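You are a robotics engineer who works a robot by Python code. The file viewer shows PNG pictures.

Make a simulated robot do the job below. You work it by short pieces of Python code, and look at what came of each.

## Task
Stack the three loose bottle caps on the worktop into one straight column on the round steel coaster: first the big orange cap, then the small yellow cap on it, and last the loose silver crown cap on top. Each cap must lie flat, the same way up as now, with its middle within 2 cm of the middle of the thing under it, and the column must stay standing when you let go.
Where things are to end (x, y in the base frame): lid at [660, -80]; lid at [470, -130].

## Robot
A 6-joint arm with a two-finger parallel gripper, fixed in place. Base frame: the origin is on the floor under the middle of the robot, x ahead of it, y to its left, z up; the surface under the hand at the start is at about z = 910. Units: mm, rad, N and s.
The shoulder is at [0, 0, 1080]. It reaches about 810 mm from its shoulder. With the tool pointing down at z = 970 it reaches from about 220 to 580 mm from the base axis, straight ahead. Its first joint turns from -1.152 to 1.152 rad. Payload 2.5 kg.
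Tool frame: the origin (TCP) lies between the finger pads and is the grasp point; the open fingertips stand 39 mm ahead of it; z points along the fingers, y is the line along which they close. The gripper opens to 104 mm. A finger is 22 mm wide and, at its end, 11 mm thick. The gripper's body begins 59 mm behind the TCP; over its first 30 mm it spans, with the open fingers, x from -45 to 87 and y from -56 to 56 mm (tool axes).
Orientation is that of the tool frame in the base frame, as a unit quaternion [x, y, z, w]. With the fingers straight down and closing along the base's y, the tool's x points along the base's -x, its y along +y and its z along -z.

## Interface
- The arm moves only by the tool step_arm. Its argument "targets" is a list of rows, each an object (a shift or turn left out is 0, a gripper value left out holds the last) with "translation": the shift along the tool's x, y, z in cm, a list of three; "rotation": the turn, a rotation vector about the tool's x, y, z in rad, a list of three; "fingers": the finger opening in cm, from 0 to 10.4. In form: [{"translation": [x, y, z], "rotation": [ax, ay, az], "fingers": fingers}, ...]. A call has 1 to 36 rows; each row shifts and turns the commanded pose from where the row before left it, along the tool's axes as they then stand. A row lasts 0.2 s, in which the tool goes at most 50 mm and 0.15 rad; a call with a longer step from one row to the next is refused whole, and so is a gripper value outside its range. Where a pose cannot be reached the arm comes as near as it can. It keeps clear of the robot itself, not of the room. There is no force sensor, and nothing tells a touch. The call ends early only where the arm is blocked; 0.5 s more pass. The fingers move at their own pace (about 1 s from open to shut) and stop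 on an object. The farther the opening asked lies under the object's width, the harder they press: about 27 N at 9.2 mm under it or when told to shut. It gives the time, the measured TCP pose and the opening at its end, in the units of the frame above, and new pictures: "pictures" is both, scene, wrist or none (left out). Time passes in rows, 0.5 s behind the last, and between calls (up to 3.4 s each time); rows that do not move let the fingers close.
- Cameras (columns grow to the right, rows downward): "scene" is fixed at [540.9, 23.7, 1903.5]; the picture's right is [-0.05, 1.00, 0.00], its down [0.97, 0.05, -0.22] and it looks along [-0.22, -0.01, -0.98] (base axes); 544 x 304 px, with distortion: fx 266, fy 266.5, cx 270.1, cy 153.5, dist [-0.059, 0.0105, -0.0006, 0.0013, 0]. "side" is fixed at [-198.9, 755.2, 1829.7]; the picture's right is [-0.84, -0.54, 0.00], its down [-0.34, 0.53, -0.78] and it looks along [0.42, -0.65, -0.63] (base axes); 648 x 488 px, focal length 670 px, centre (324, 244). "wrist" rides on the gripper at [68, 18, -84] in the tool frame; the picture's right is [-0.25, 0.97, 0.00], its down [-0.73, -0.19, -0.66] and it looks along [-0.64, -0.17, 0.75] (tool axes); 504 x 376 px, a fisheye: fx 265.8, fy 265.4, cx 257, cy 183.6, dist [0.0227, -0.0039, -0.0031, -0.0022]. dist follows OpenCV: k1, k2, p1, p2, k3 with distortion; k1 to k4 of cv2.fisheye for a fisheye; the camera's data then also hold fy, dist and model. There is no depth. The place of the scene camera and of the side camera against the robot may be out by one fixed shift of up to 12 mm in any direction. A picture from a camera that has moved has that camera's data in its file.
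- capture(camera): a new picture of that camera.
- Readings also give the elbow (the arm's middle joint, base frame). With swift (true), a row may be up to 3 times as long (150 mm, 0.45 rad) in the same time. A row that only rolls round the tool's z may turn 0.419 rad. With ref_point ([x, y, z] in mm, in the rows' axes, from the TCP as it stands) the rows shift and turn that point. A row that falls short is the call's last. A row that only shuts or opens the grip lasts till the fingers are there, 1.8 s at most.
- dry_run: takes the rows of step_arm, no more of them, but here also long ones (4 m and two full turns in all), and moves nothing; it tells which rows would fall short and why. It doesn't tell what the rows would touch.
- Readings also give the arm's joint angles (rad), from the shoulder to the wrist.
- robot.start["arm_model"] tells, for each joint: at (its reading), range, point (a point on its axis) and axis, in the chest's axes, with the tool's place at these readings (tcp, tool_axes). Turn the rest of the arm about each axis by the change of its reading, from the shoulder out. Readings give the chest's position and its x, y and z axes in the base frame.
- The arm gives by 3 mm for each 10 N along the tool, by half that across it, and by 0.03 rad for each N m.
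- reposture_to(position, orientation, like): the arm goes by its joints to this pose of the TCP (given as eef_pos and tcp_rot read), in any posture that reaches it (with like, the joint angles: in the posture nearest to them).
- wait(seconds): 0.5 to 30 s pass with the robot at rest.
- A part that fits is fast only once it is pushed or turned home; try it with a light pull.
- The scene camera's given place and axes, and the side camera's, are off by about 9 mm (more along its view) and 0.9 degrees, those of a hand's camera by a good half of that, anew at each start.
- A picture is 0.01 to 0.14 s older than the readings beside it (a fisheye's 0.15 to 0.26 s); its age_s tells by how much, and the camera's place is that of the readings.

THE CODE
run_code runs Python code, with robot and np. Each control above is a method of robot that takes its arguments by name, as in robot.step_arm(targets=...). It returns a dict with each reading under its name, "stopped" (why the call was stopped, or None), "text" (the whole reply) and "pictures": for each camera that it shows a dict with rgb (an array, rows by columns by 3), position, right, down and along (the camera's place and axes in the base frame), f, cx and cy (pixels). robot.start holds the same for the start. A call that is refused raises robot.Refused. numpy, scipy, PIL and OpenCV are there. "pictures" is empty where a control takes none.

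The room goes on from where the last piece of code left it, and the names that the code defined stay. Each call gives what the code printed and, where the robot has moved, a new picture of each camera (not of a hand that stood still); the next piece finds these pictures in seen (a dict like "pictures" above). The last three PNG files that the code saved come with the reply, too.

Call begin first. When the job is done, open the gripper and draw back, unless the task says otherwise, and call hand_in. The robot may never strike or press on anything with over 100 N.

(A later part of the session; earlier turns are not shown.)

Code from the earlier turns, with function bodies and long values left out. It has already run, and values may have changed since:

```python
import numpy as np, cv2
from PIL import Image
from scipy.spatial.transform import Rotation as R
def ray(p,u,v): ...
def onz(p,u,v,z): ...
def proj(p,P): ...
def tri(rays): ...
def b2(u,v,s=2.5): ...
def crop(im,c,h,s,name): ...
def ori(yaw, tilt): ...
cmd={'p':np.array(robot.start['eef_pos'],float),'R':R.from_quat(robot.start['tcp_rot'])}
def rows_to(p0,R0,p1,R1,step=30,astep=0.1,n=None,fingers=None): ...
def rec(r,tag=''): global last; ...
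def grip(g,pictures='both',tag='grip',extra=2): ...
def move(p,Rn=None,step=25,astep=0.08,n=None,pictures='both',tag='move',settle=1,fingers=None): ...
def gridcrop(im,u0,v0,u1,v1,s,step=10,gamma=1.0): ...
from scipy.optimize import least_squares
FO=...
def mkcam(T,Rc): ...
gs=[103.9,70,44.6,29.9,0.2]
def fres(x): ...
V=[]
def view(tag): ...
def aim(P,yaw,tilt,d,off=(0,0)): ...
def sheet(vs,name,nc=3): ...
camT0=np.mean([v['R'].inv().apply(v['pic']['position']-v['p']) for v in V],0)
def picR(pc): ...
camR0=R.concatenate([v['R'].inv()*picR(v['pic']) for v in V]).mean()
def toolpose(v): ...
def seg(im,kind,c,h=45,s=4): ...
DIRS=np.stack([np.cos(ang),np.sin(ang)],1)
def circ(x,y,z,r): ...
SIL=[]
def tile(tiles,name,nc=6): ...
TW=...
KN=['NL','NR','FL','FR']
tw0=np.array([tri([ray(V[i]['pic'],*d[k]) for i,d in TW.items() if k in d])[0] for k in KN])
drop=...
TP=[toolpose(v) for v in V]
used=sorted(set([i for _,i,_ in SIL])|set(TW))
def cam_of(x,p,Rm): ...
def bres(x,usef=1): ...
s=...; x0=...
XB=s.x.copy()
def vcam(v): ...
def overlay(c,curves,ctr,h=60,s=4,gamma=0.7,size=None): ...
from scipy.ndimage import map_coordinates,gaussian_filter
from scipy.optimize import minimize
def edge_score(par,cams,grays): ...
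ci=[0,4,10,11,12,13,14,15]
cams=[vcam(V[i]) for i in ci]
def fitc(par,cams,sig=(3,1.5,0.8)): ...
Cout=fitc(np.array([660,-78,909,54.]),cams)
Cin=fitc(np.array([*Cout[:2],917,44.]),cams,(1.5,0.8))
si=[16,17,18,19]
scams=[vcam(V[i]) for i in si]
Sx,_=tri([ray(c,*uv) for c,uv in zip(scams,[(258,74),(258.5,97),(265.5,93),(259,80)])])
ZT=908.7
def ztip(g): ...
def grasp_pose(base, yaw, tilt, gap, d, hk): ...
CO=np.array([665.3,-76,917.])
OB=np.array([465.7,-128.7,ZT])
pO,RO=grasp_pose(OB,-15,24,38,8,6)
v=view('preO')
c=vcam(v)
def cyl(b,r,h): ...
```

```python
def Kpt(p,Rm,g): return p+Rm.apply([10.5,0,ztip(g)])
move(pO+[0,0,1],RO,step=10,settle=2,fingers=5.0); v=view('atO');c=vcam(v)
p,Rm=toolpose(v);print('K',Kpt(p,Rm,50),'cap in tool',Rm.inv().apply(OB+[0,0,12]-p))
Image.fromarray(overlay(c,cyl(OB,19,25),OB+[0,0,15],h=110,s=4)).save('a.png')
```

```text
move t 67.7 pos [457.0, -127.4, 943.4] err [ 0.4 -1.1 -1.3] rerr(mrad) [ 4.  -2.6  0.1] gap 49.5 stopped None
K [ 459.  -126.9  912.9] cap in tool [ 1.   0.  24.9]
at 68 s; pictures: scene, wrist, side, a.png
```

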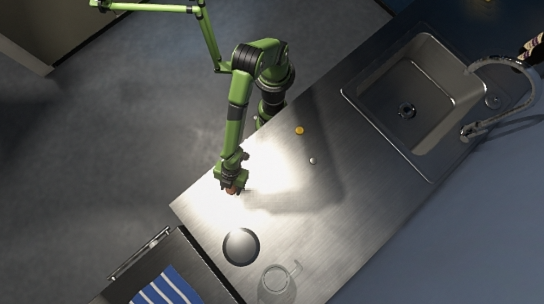

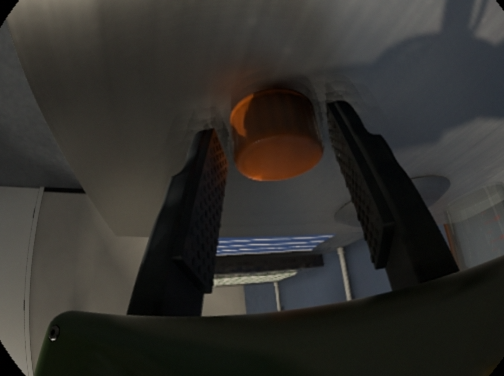

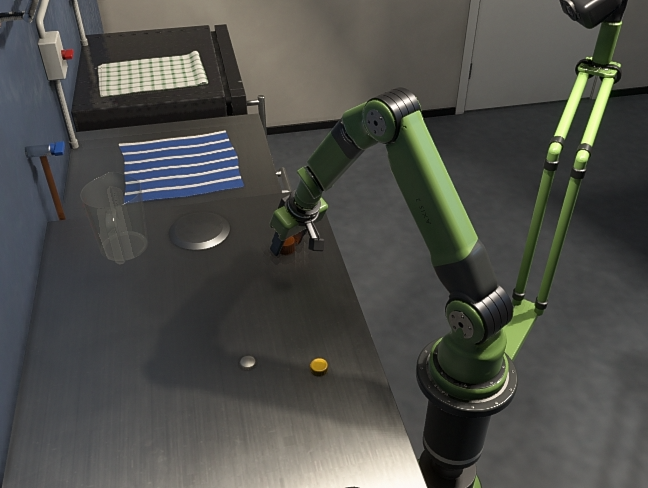

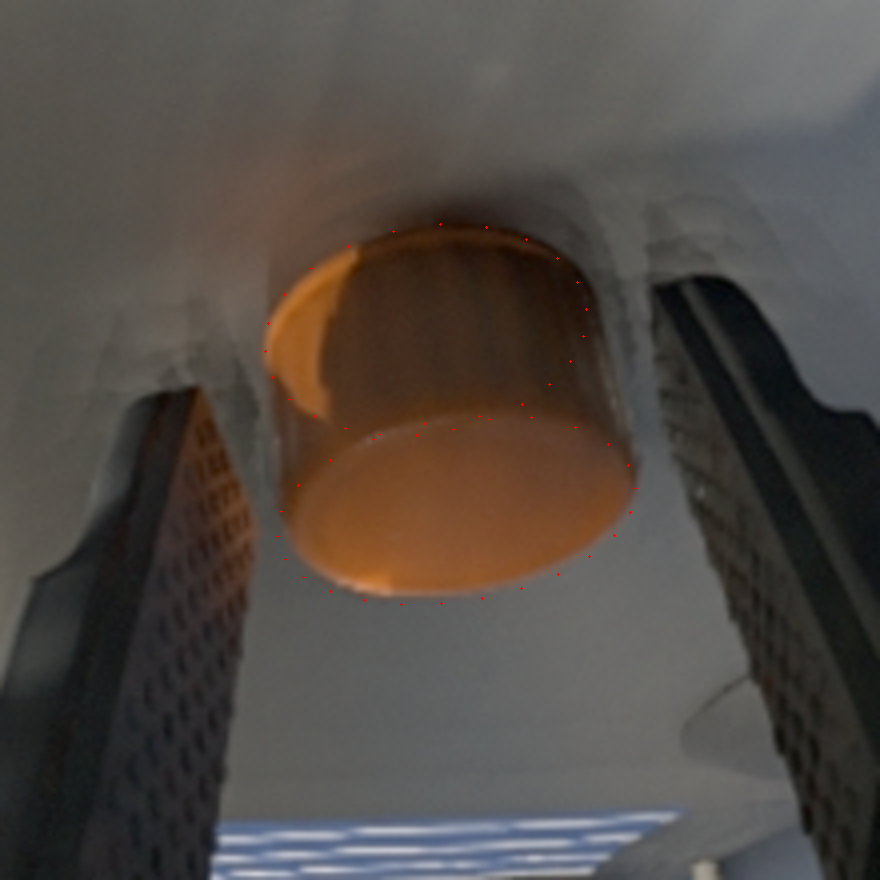

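```python
grip(42,pictures='none',extra=0);grip(30,pictures='none'); v=view('gripO')
p,Rm=toolpose(v); HO=dict(b=Rm.inv().apply(OB-p),R=Rm.inv())
def held(v,H,r,h):
    p,Rm=toolpose(v); B=p+Rm.apply(H['b']); Rr=Rm*H['R']
    return [B+Rr.apply(circ(0,0,0,r)[::3]),B+Rr.apply(circ(0,0,h,r)[::3])],B
a=overlay(vcam(v),held(v,HO,19,25)[0],OB+[0,0,15],h=80,s=4)
move(cmd['p']+[0,0,50],step=12,settle=2); v=view('liftO')
cu,B=held(v,HO,19,25)
Image.fromarray(np.hstack([a,overlay(vcam(v),cu,B+[0,0,15],h=80,s=4)])).save('a.png')
```

```text
grip t 68.5 pos [457.0, -127.5, 943.5] err [ 0.4 -1.2 -1.2] rerr(mrad) [ 0.6 -1.7 -2.4] gap 41.7 stopped None
grip t 69.7 pos [457.0, -127.5, 943.5] err [ 0.4 -1.2 -1.2] rerr(mrad) [ 0.6 -1.7 -2.4] gap 39.3 stopped None
move t 71.2 pos [456.6, -126.3, 992.8] err [-0.  -0.  -1.9] rerr(mrad) [ 0.6 -1.7 -2.4] gap 39.3 stopped None
at 71 s; pictures: scene, wrist, side, a.png
```

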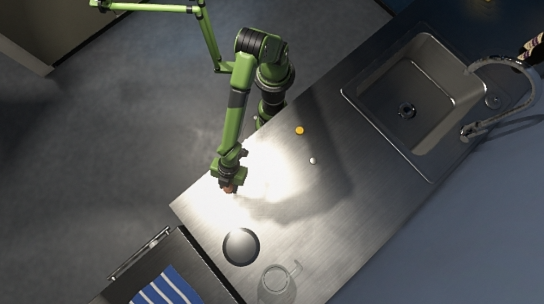

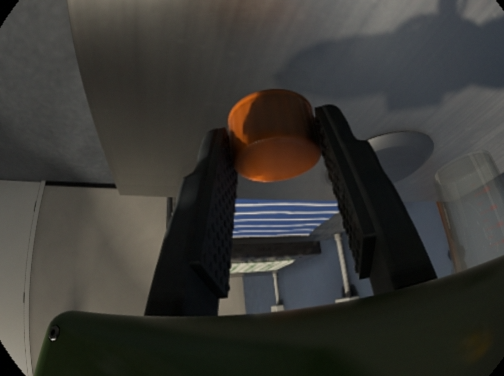

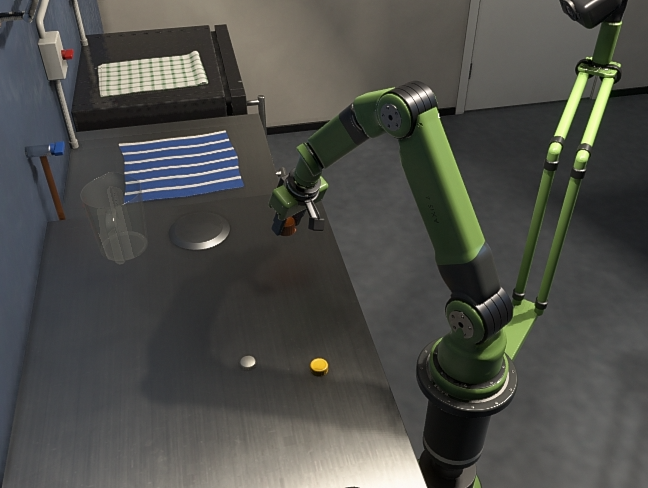

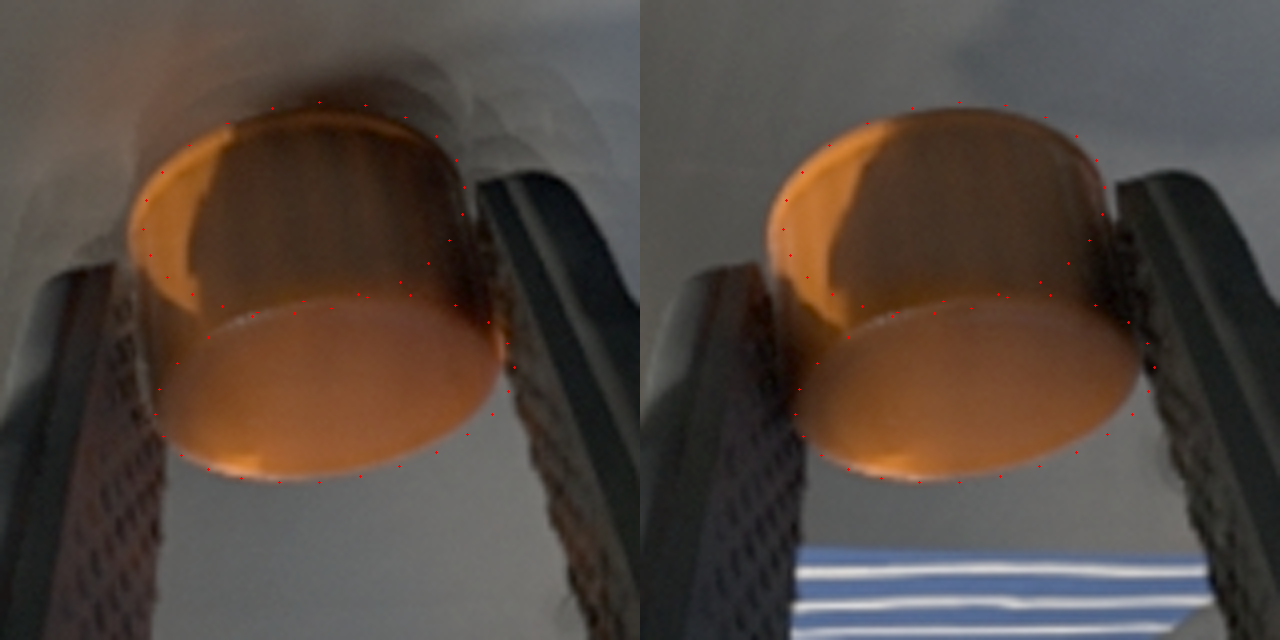

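```python
HO['b'][1]=0
RC=ori(np.radians(-6.5),np.radians(24))
def pose_for(H,B,Rt): return np.array(B,float)-Rt.apply(H['b'])
pc=pose_for(HO,CO,RC)
move(pc+[0,0,43],RC,step=20,pictures='none')
move(pc+[0,0,11],RC,step=10,settle=2); v=view('overC')
cu,B=held(v,HO,19.5,25);print('cap base',B,last['joint angles'])
Image.fromarray(overlay(vcam(v),cu+[circ(*Cout),circ(*Cin)],B+[0,0,15],h=170,s=3)).save('a.png')
```

```text
move t 74.0 pos [657.2, -73.6, 993.0] err [ 0.8  1.4 -2.1] rerr(mrad) [-0.9  1.4  2.8] gap 39.3 stopped None
move t 75.2 pos [657.6, -74.0, 963.3] err [1.2 1.  0.2] rerr(mrad) [-0.2 -1.1 -1.2] gap 39.3 stopped None
cap base [665.7 -74.9 928.3] [0.113, 1.119, 0.0, 0.728, -0.272, 1.023, -0.276]
at 75 s; pictures: scene, wrist, side, a.png
```

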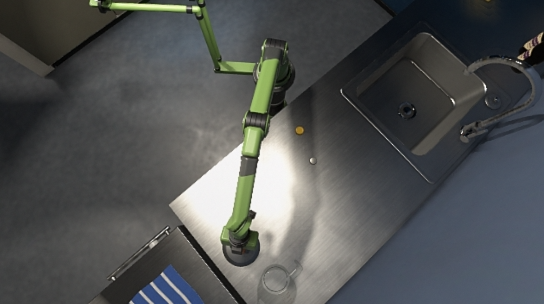

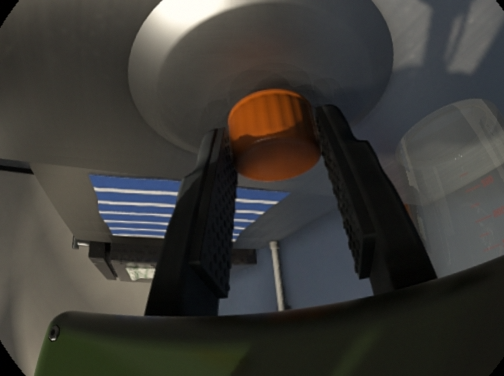

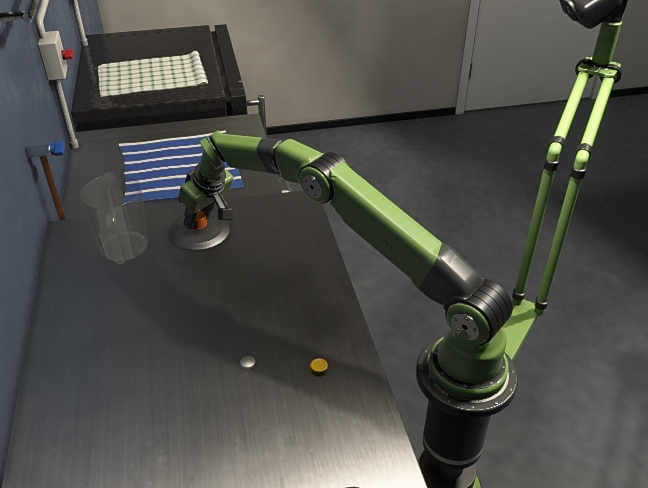

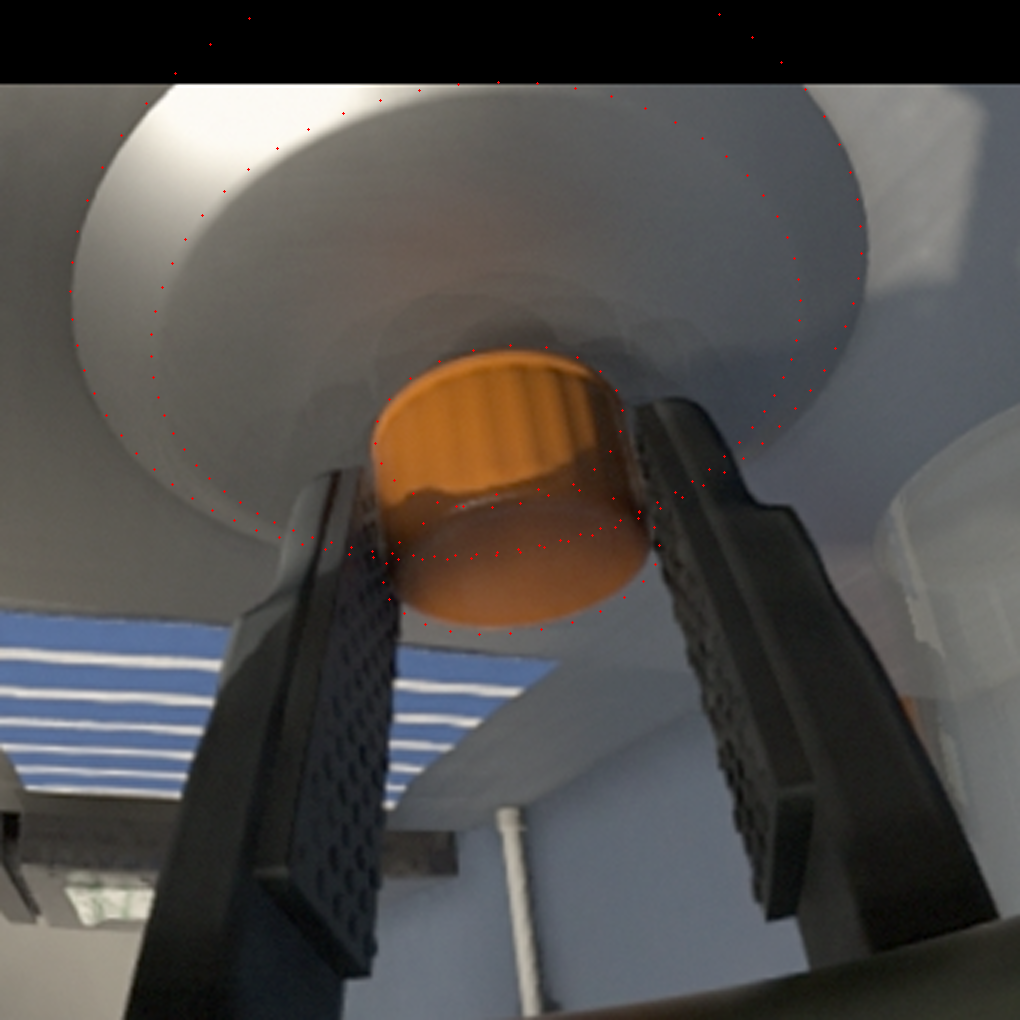

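```python
def shift(v0,v1,box):
    u0,w0,u1,w1=box
    f=lambda v:cv2.GaussianBlur(np.log(v['pic']['rgb'].mean(2)+10).astype(np.float32),(0,0),1)
    a=f(v0)[w0:w1,u0:u1];b=f(v1)[w0:w1,u0:u1]
    M=np.eye(2,3,dtype=np.float32)
    try: cc,M=cv2.findTransformECC(a,b,M,cv2.MOTION_TRANSLATION,(3,60,1e-6),None,1)
    except Exception as e: return np.array([np.nan,np.nan])
    return M[:,2]
np.set_printoptions(precision=2,suppress=True)
prev=None;seq=[]
for dz in (5,3.5,2,0.5):
    move(pc+[-0.5,-0.8,dz],n=2,settle=2,pictures='none',tag=str(dz)); v=view('dn');seq.append(v)
    print('   base',held(v,HO,19,25)[1], None if prev is None else (shift(prev,v,(125,5,220,90)),shift(prev,v,(225,85,320,185)),shift(prev,v,(90,180,170,250))))
    prev=v
tile([overlay(vcam(v),[],held(v,HO,19,25)[1]+[0,0,10],h=80,s=3) for v in seq],'a.png',2)
```

```text
5 t 76.1 pos [656.3, -75.6, 957.5] err [0.41 0.18 0.4 ] rerr(mrad) [-0.67 -1.03  0.74] gap 39.3 stopped None
   base [665.52 -76.49 922.25] None
3.5 t 77.0 pos [656.5, -75.8, 953.7] err [ 0.61 -0.02 -1.9 ] rerr(mrad) [-0.67 -1.03  0.74] gap 39.3 stopped None
   base [665.09 -77.6  919.26] (array([-0.76,  2.41], dtype=float32), array([-0.02, -0.12], dtype=float32), array([-0.13,  0.65], dtype=float32))
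2 t 77.9 pos [657.4, -76.5, 952.8] err [ 1.51 -0.72 -1.3 ] rerr(mrad) [-0.67 -1.03  0.74] gap 39.3 stopped None
   base [665.76 -77.2  918.73] (array([-1.01,  2.71], dtype=float32), array([-0.06, -0.07], dtype=float32), array([-0.12,  0.89], dtype=float32))
0.5 t 78.8 pos [656.2, -75.4, 952.3] err [ 0.31  0.38 -0.3 ] rerr(mrad) [-0.67 -1.03  0.74] gap 39.3 stopped None
   base [665.5  -76.53 917.63] (array([-0.48,  1.14], dtype=float32), array([-0.05, -0.1 ], dtype=float32), array([0.29, 0.3 ], dtype=float32))
at 79 s; pictures: scene, wrist, side, a.png
```

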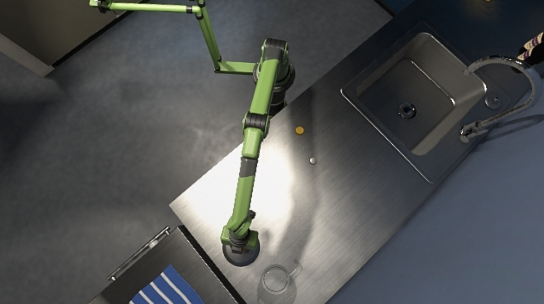

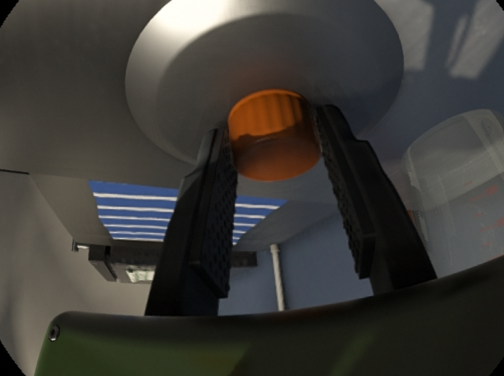

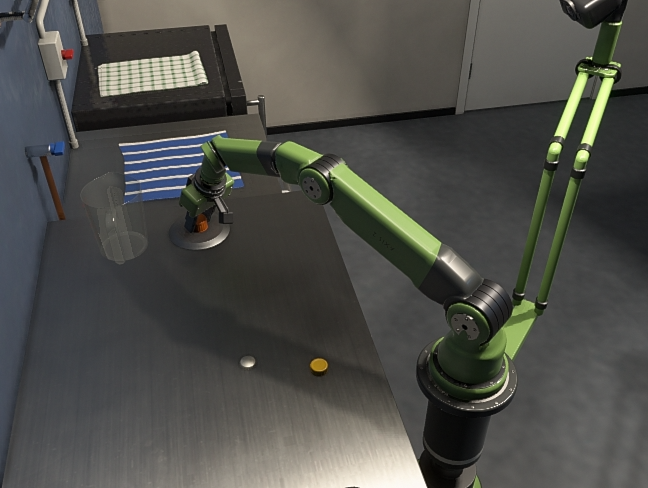

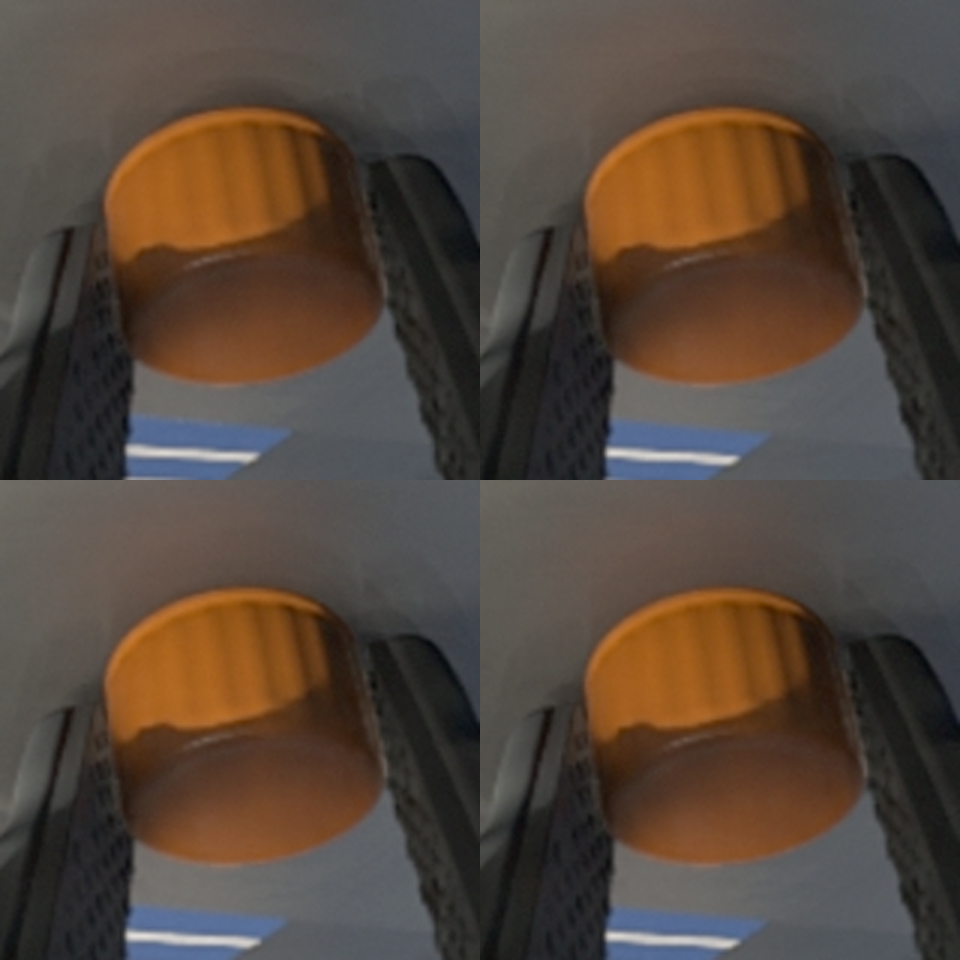

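```python
move(pc+[-0.5,-0.8,-0.5],n=2,settle=2,pictures='none'); v=view('dn')
print('   base',held(v,HO,19,25)[1],shift(prev,v,(125,5,220,90)),shift(prev,v,(225,85,320,185)),shift(prev,v,(90,180,170,250)));prev=v
```

```text
move t 79.7 pos [656.1, -75.4, 952.2] err [0.21 0.38 0.6 ] rerr(mrad) [-2.62 -0.92  0.33] gap 39.3 stopped None
   base [665.45 -76.61 917.55] [-0.02  0.01] [-0.03 -0.06] [ 0.1  -0.12]
at 80 s; pictures: scene, wrist, side
```

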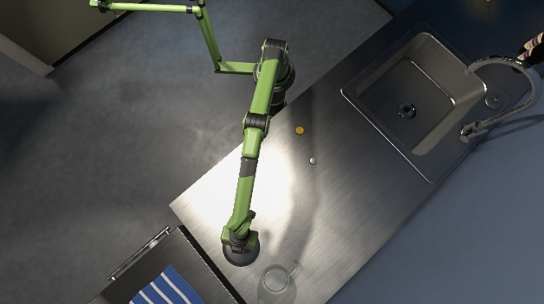

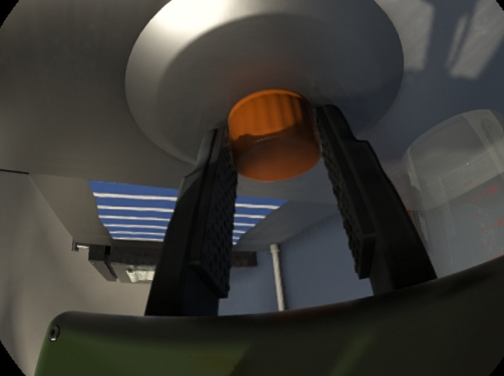

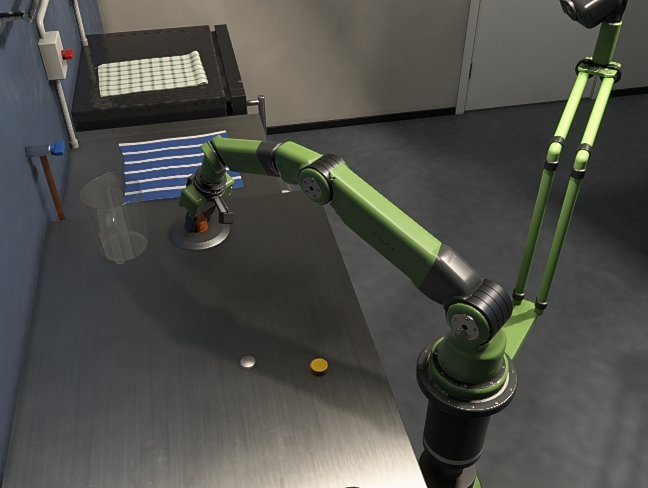

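```python
move(pc+[-0.5,-0.8,0.9],n=1,settle=0,pictures='none')
grip(43,pictures='none',extra=0);grip(50,pictures='none',extra=0);v1=view('relO')
move(cmd['p']+[0,0,12],step=6,pictures='none',settle=0)
move(cmd['p']+[-3,0,30],step=10,settle=2);v2=view('aboveO')
OC=np.array([665.5,-76.5,917.6])
tile([overlay(vcam(v),cyl(OC,19.3,25),OC+[0,0,12],h=80,s=4) for v in (v1,v2)],'a.png',2)
for yaw in (28,60,80,90,100,118,140,-30,-50,-62,-80):
    out=[]
    for z in (0,40,100):
        p,Rt=grasp_pose([224.4,112.4,ZT+z],yaw,24,30,5,3)
        out.append(robot.dry_run(targets=rows_to(cmd['p'],cmd['R'],p,Rt,n=1))['text'][:100])
    print(yaw,out)
```

```text
move t 80.0 pos [656.2, -75.4, 952.3] err [ 0.31  0.38 -0.7 ] rerr(mrad) [-2.62 -0.92  0.33] gap 39.3 stopped None
grip t 81.0 pos [657.1, -74.8, 952.4] err [ 1.21  0.98 -0.6 ] rerr(mrad) [-2.62 -0.92  0.33] gap 43.3 stopped None
grip t 81.6 pos [657.1, -74.8, 952.6] err [ 1.21  0.98 -0.4 ] rerr(mrad) [-2.62 -0.92  0.33] gap 50.2 stopped None
move t 82.4 pos [656.7, -75.0, 964.2] err [ 0.81  0.78 -0.8 ] rerr(mrad) [-2.62 -0.92  0.33] gap 50.2 stopped None
move t 83.7 pos [653.0, -75.9, 994.9] err [ 0.11 -0.12 -0.1 ] rerr(mrad) [-0.67 -1.03  0.74] gap 50.2 stopped None
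28 ['would fall short: row 1 (row 1: joint 3 at its end (1 is at the shoulder); short by 85.0 mm and 0.10', 'would fall short: row 1 (row 1: joint 3 at its end (1 is at the shoulder); short by 72.0 mm and 0.08', 'would fall short: row 1 (row 1: joint 3 at its end (1 is at the shoulder); short by 25.0 mm and 0.03']
60 ['would fall short: row 1 (row 1: joint 3 at its end (1 is at the shoulder); short by 60.0 mm and 0.15', 'would fall short: row 1 (row 1: joint 3 at its end (1 is at the shoulder); short by 43.0 mm and 0.10', 'every row is in reach']
80 ['would fall short: row 1 (row 1: joint 3 at its end (1 is at the shoulder); short by 23.0 mm and 0.07', 'every row is in reach', 'every row is in reach']
90 ['every row is in reach', 'every row is in reach', 'every row is in reach']
100 ['every row is in reach', 'every row is in reach', 'every row is in reach']
118 ['every row is in reach', 'every row is in reach', 'every row is in reach']
140 ['every row is in reach', 'every row is in reach', 'every row is in reach']
-30 ['would fall short: row 1 (row 1: joint 3 at its end (1 is at the shoulder); short by 32.0 mm and 0.01', 'every row is in reach', 'every row is in reach']
-50 ['every row is in reach', 'every row is in reach', 'every row is in reach']
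-62 ['every row is in reach', 'every row is in reach', 'every row is in reach']
-80 ['every row is in reach', 'every row is in reach', 'every row is in reach']
at 84 s; pictures: scene, wrist, side, a.png
```

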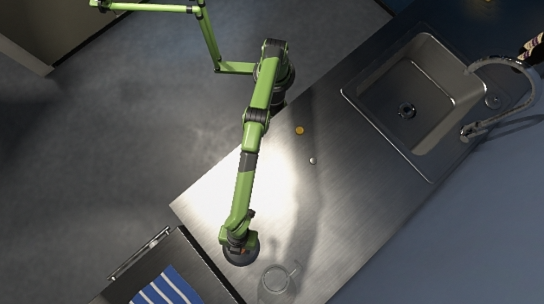

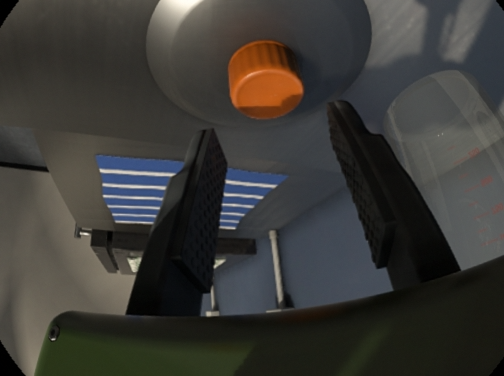

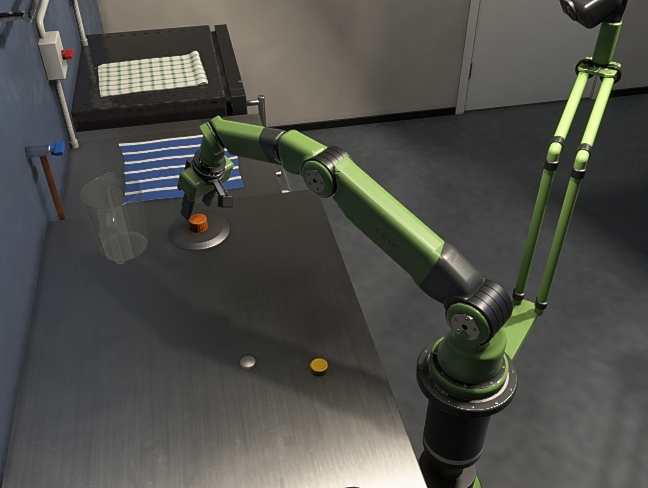

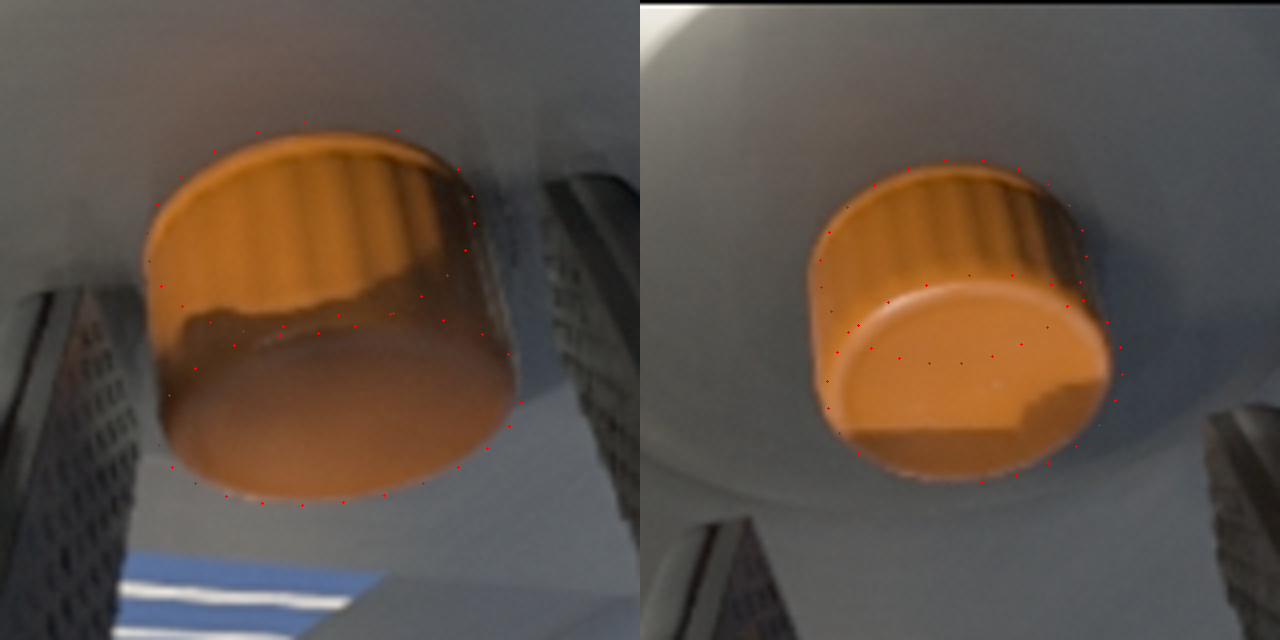

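```python
OC=np.array([666.0,-77.0,917.6])
YB=np.array([224.4,112.4,ZT])
pY,RY=grasp_pose(YB,-62,24,30.5,5,3.5)
move([600,-70,1050],pictures='none',settle=0)
move([400,40,1060],ori(np.radians(-20),np.radians(24)),pictures='none',settle=0,fingers=4.4)
move(pY+[0,0,100],RY,pictures='none');print(last['joint angles'])
move(pY+[0,0,28],RY,step=15,settle=2); v=view('preY');print(last['joint angles'])
Image.fromarray(overlay(vcam(v),cyl(YB,15.1,14),YB+[0,0,10],h=90,s=5)).save('a.png')
```

```text
move t 85.0 pos [599.5, -69.2, 1048.9] err [-0.5  0.8 -1.1] rerr(mrad) [-0.67 -1.03  0.74] gap 50.2 stopped None
move t 87.4 pos [399.4, 40.1, 1059.9] err [-0.6  0.1 -0.1] rerr(mrad) [-4.86 -1.74  2.79] gap 44.2 stopped None
move t 89.9 pos [221.4, 116.5, 1037.8] err [-0.23 -1.11 -2.23] rerr(mrad) [-3.35 -2.27 -0.75] gap 44.2 stopped None
[-0.813, 0.094, 0.0, 2.29, -0.801, 1.126, 1.918]
move t 91.5 pos [220.9, 116.4, 967.0] err [-0.73 -1.21 -1.03] rerr(mrad) [-2.49 -0.02  1.72] gap 44.2 stopped None
[-0.815, 0.29, 0.0, 2.398, -0.859, 0.819, 2.232]
at 92 s; pictures: scene, wrist, side, a.png
```

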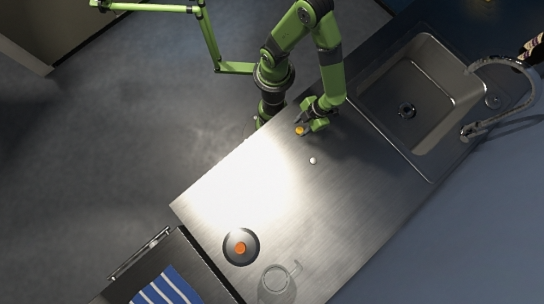

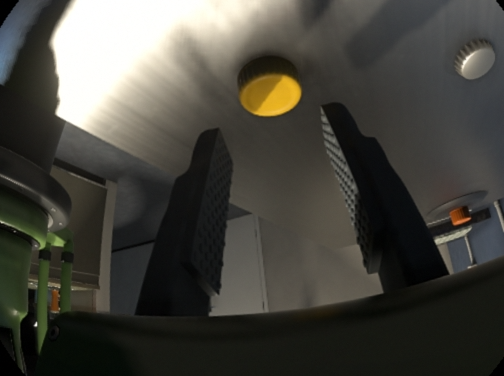

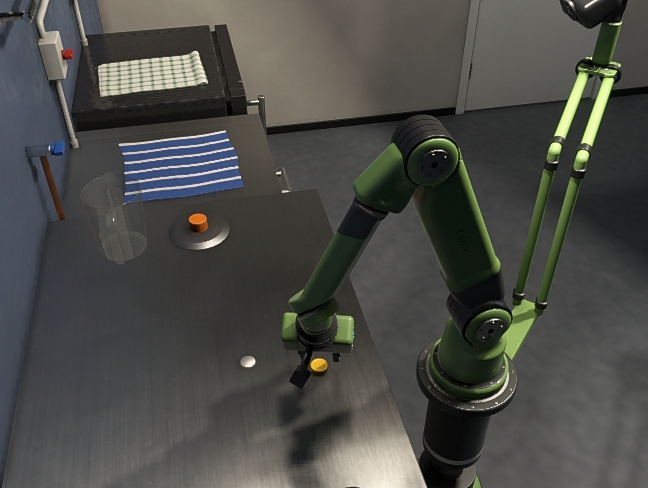

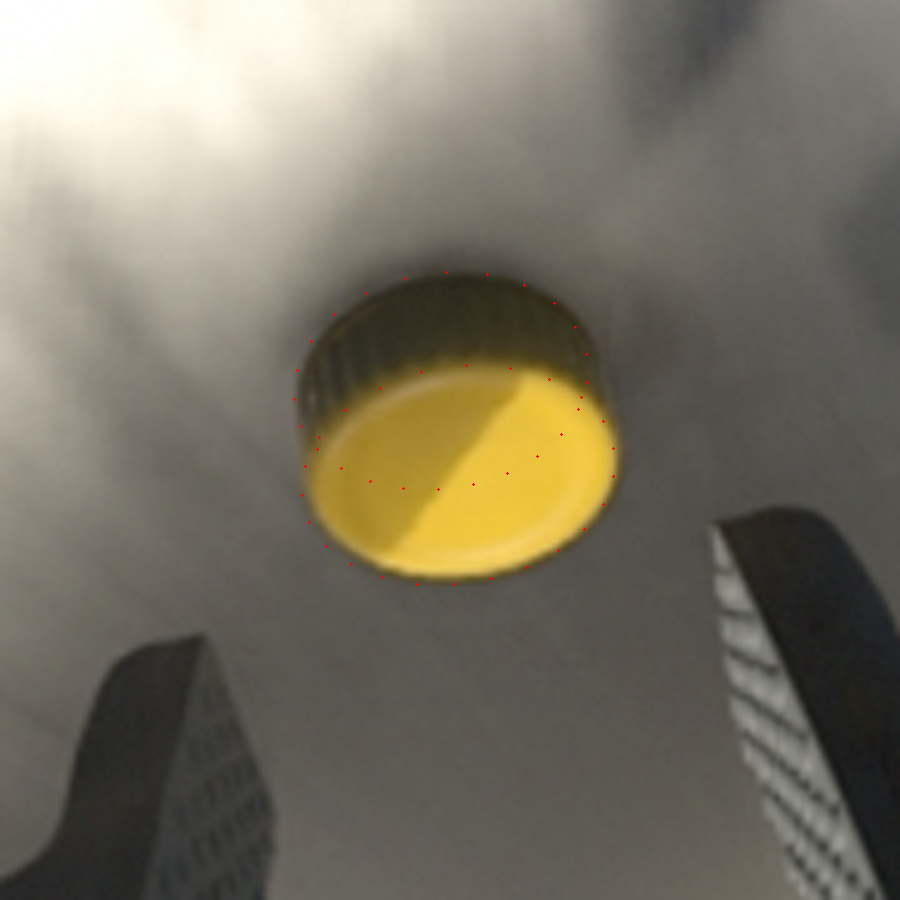

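```python
move(pY+[0.9,1.0,1.0],RY,step=8,settle=2,fingers=4.0); v=view('atY');c=vcam(v)
p,Rm=toolpose(v);print('K',Kpt(p,Rm,40),'cap in tool',Rm.inv().apply(YB+[0,0,7]-p))
Image.fromarray(overlay(c,cyl(YB,15.1,13.5),YB+[0,0,10],h=90,s=5)).save('a.png')
```

```text
move t 92.8 pos [223.0, 119.1, 940.1] err [ 0.47  0.49 -0.93] rerr(mrad) [-2.49 -0.02  1.72] gap 40.4 stopped None
K [222.73 117.14 911.32] cap in tool [ 4.17 -0.76 25.45]
at 93 s; pictures: scene, wrist, side, a.png
```

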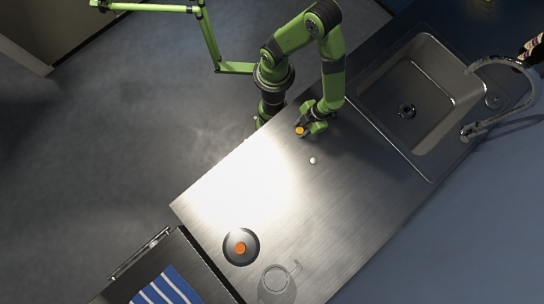

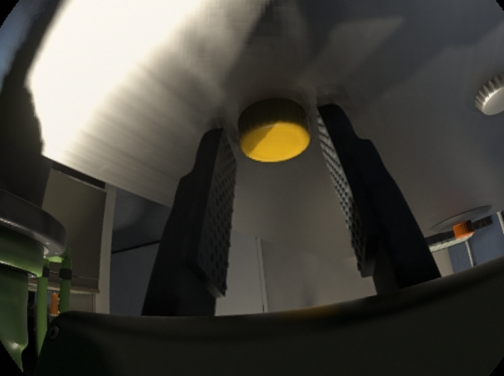

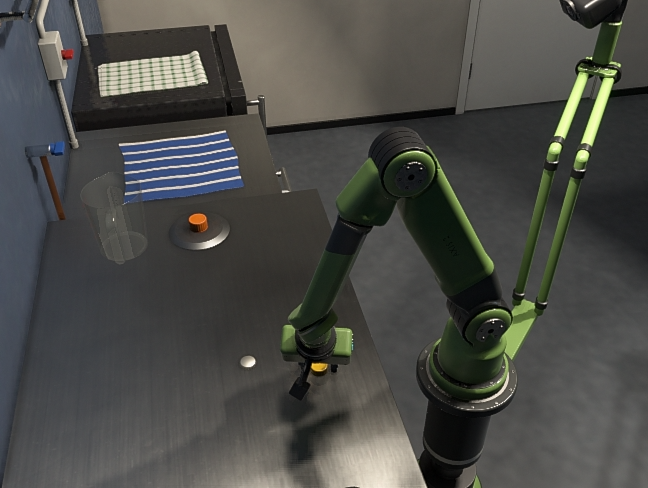

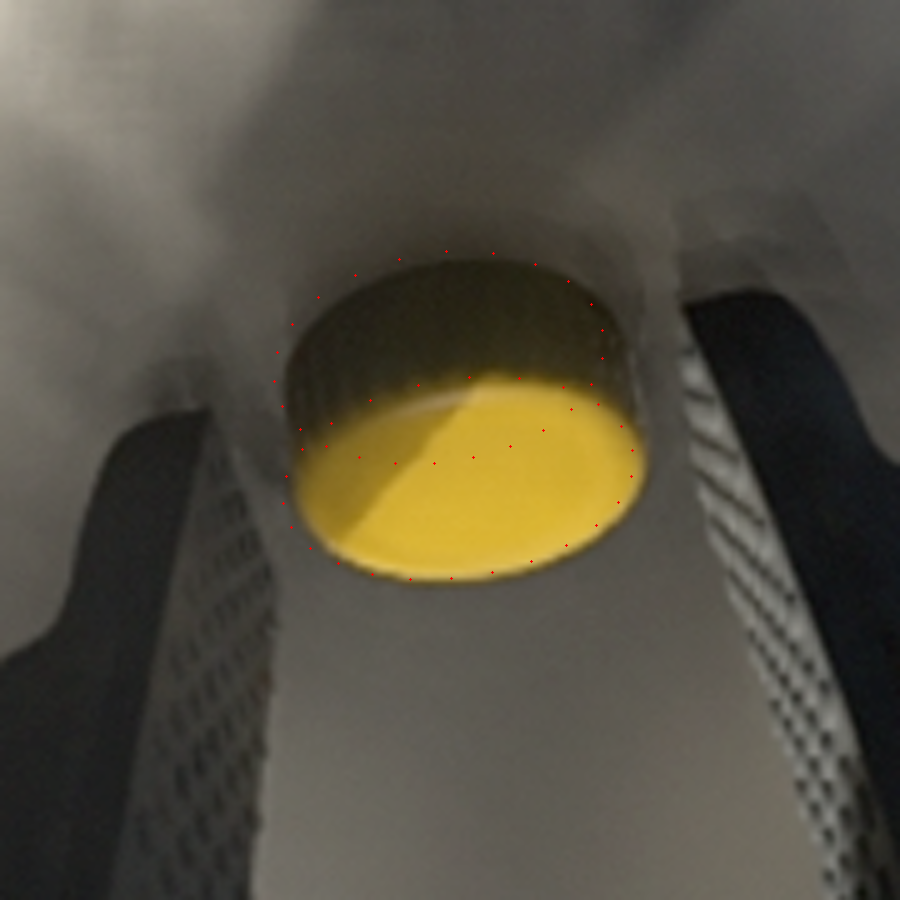

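```python
grip(34,pictures='none',extra=0);grip(23,pictures='none'); v=view('gripY')
p,Rm=toolpose(v); HY=dict(b=Rm.inv().apply(YB+[0,0,0.5]-p),R=Rm.inv());HY['b'][1]=0;print(HY['b'])
a=overlay(vcam(v),held(v,HY,15.2,13.5)[0],YB+[0,0,8],h=64,s=5);vg=v
move(cmd['p']+[0,0,40],step=10,settle=2); v=view('liftY')
cu,B=held(v,HY,15.2,13.5)
Image.fromarray(np.hstack([a,overlay(vcam(v),cu,B+[0,0,8],h=64,s=5)])).save('a.png')
```

```text
grip t 93.8 pos [223.0, 119.1, 940.1] err [ 0.47  0.49 -0.93] rerr(mrad) [-2.49 -0.02  1.72] gap 34.5 stopped None
grip t 95.0 pos [223.0, 119.1, 940.1] err [ 0.47  0.49 -0.93] rerr(mrad) [-2.49 -0.02  1.72] gap 31.7 stopped None
[ 6.83  0.   31.38]
move t 96.3 pos [221.1, 117.1, 981.0] err [-1.43 -1.51 -0.03] rerr(mrad) [-2.49 -0.02  1.72] gap 31.7 stopped None
at 96 s; pictures: scene, wrist, side, a.png
```

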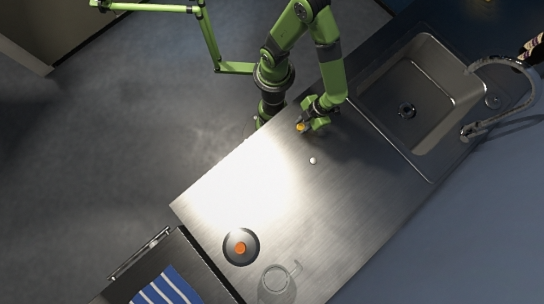

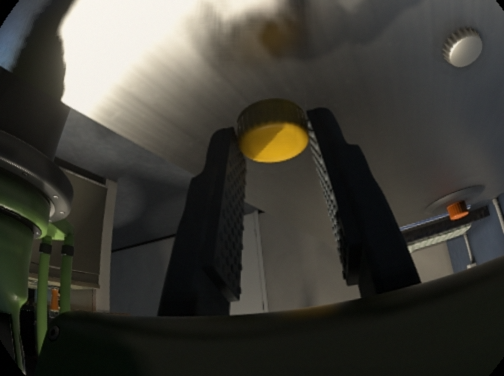

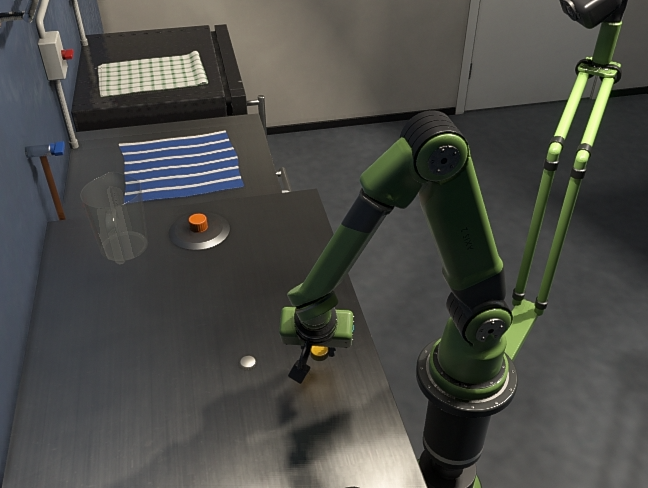

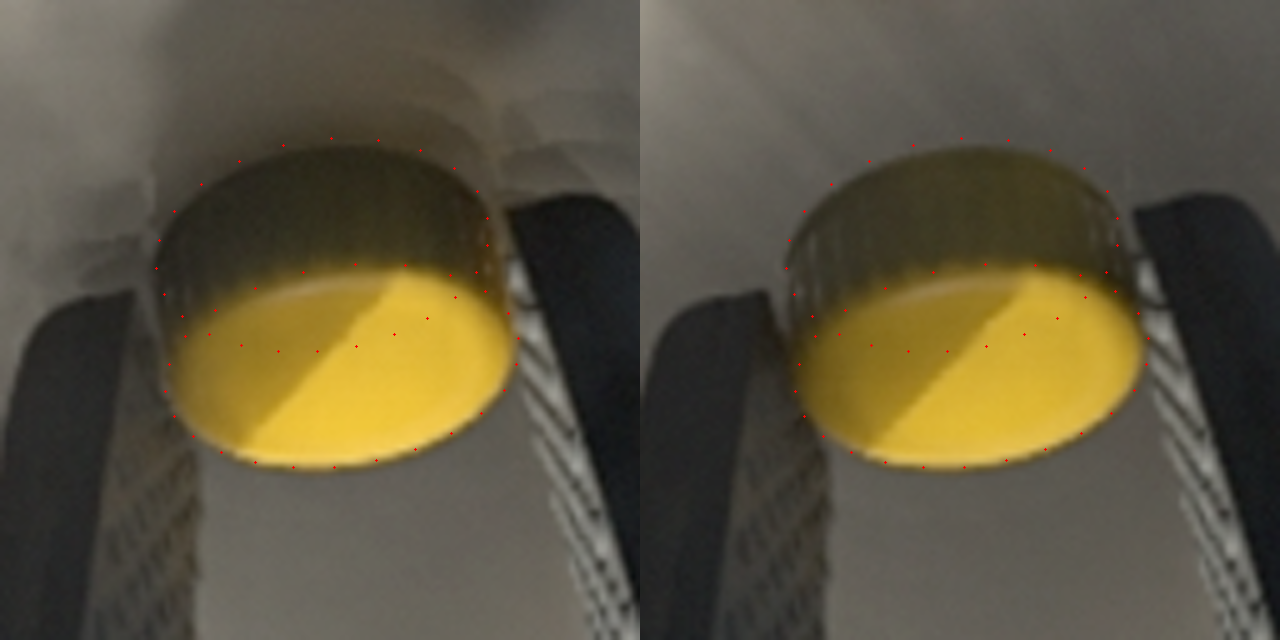

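```python
HY['b']+=[-0.4,0,-0.6]
move(pY+[0,0,100],RY,step=20,pictures='none',settle=0)
move([400,40,1040],ori(np.radians(-20),np.radians(24)),step=20,astep=0.06,pictures='none',settle=0)
OT=OC+[0,0,24.5]
pc=pose_for(HY,OT,RC)
move(pc+[0,0,40],RC,step=20,pictures='none')
move(pc+[0,0,11],RC,step=10,settle=2); v=view('overO')
cu,B=held(v,HY,15.4,13.5);print('cap base',B,last['joint angles'])
Image.fromarray(overlay(vcam(v),cu+cyl(OC,19.3,24.5),B+[0,0,-8],h=90,s=5)).save('a.png')
```

```text
move t 97.3 pos [221.2, 117.4, 1038.1] err [-0.43 -0.21 -1.93] rerr(mrad) [-0.81 -1.03  2.08] gap 31.7 stopped None
move t 100.4 pos [401.3, 39.3, 1038.7] err [ 1.3 -0.7 -1.3] rerr(mrad) [-0.59 -2.49  1.68] gap 31.7 stopped None
move t 103.9 pos [659.6, -76.1, 1011.9] err [ 0.2   0.15 -0.93] rerr(mrad) [-1.3  -4.91  2.75] gap 31.7 stopped None
move t 105.0 pos [659.3, -75.8, 982.9] err [-0.1   0.45 -0.93] rerr(mrad) [ 1.07 -5.05  1.21] gap 31.7 stopped None
cap base [665.77 -76.24 952.53] [0.115, 1.114, 0.0, 0.663, -0.295, 1.101, -0.304]
at 105 s; pictures: scene, wrist, side, a.png
```

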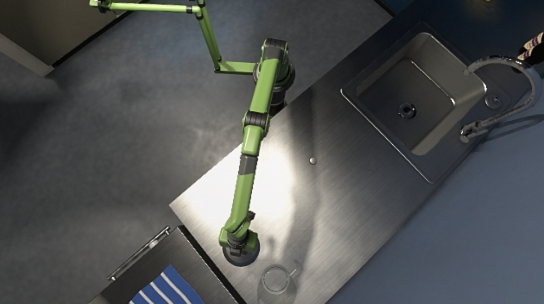

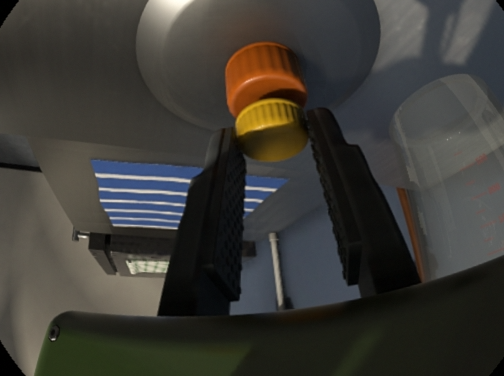

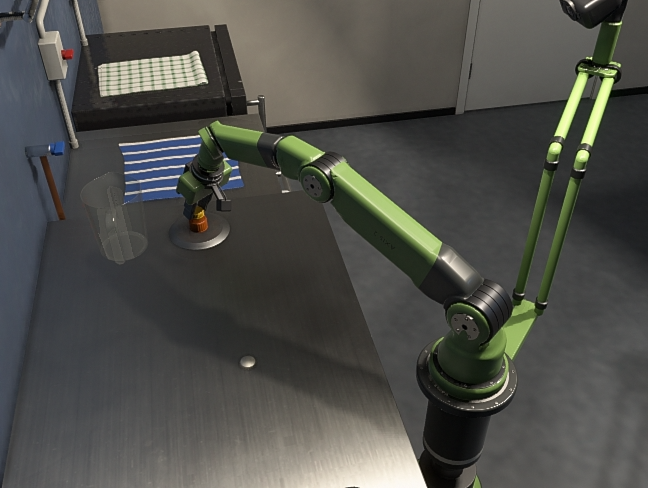

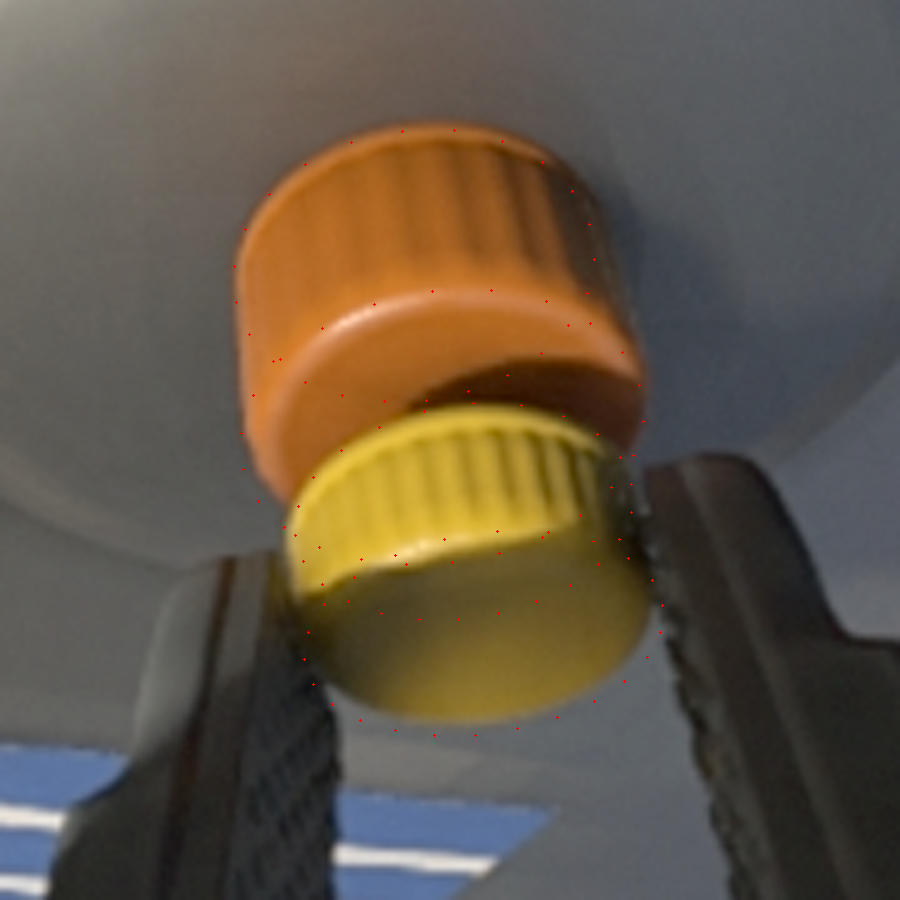

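```python
def touchdown(pc,H,dzs,box=(135,5,215,90)):
    prev=None;seq=[]
    for dz in dzs:
        move(pc+[0,0,dz],n=2,settle=2,pictures='none',tag=str(dz)); v=view('dn');seq.append(v)
        if prev is not None:
            sh=shift(prev,v,box); per=np.linalg.norm(sh)/(pdz-dz)
            print('   base',held(v,H,19,25)[1],'px/mm',per,sh,shift(prev,v,(240,120,300,165)))
            if per<0.3: break
        prev=v;pdz=dz
    return seq
seq=touchdown(pc,HY,(5.5,4,3,2,1,0,-1),box=(130,5,215,110))
tile([overlay(vcam(v),[],held(v,HY,19,25)[1]+[0,0,-5],h=70,s=3) for v in seq],'a.png',4)
```

```text
5.5 t 105.9 pos [659.2, -76.5, 977.8] err [-0.2  -0.25 -0.53] rerr(mrad) [-0.89 -4.94  0.79] gap 31.7 stopped None
4 t 106.8 pos [659.3, -77.0, 975.5] err [-0.1  -0.75 -1.33] rerr(mrad) [ 1.07 -5.05  1.21] gap 31.7 stopped None
   base [665.27 -77.82 945.15] px/mm 1.4240437 [0.62 2.05] [-0.52 -0.26]
3 t 107.7 pos [659.1, -77.5, 974.2] err [-0.3  -1.25 -1.63] rerr(mrad) [-0.89 -4.94  0.79] gap 31.7 stopped None
   base [665.09 -77.52 944.14] px/mm 1.0699135 [-0.03  1.07] [-0.39 -0.06]
2 t 108.6 pos [658.6, -76.1, 974.4] err [-0.8   0.15 -0.43] rerr(mrad) [-0.89 -4.94  0.79] gap 31.7 stopped None
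   base [665.05 -77.51 943.25] px/mm 0.2774811 [-0.2   0.19] [-0.16 -0.09]
at 109 s; pictures: scene, wrist, side, a.png
```

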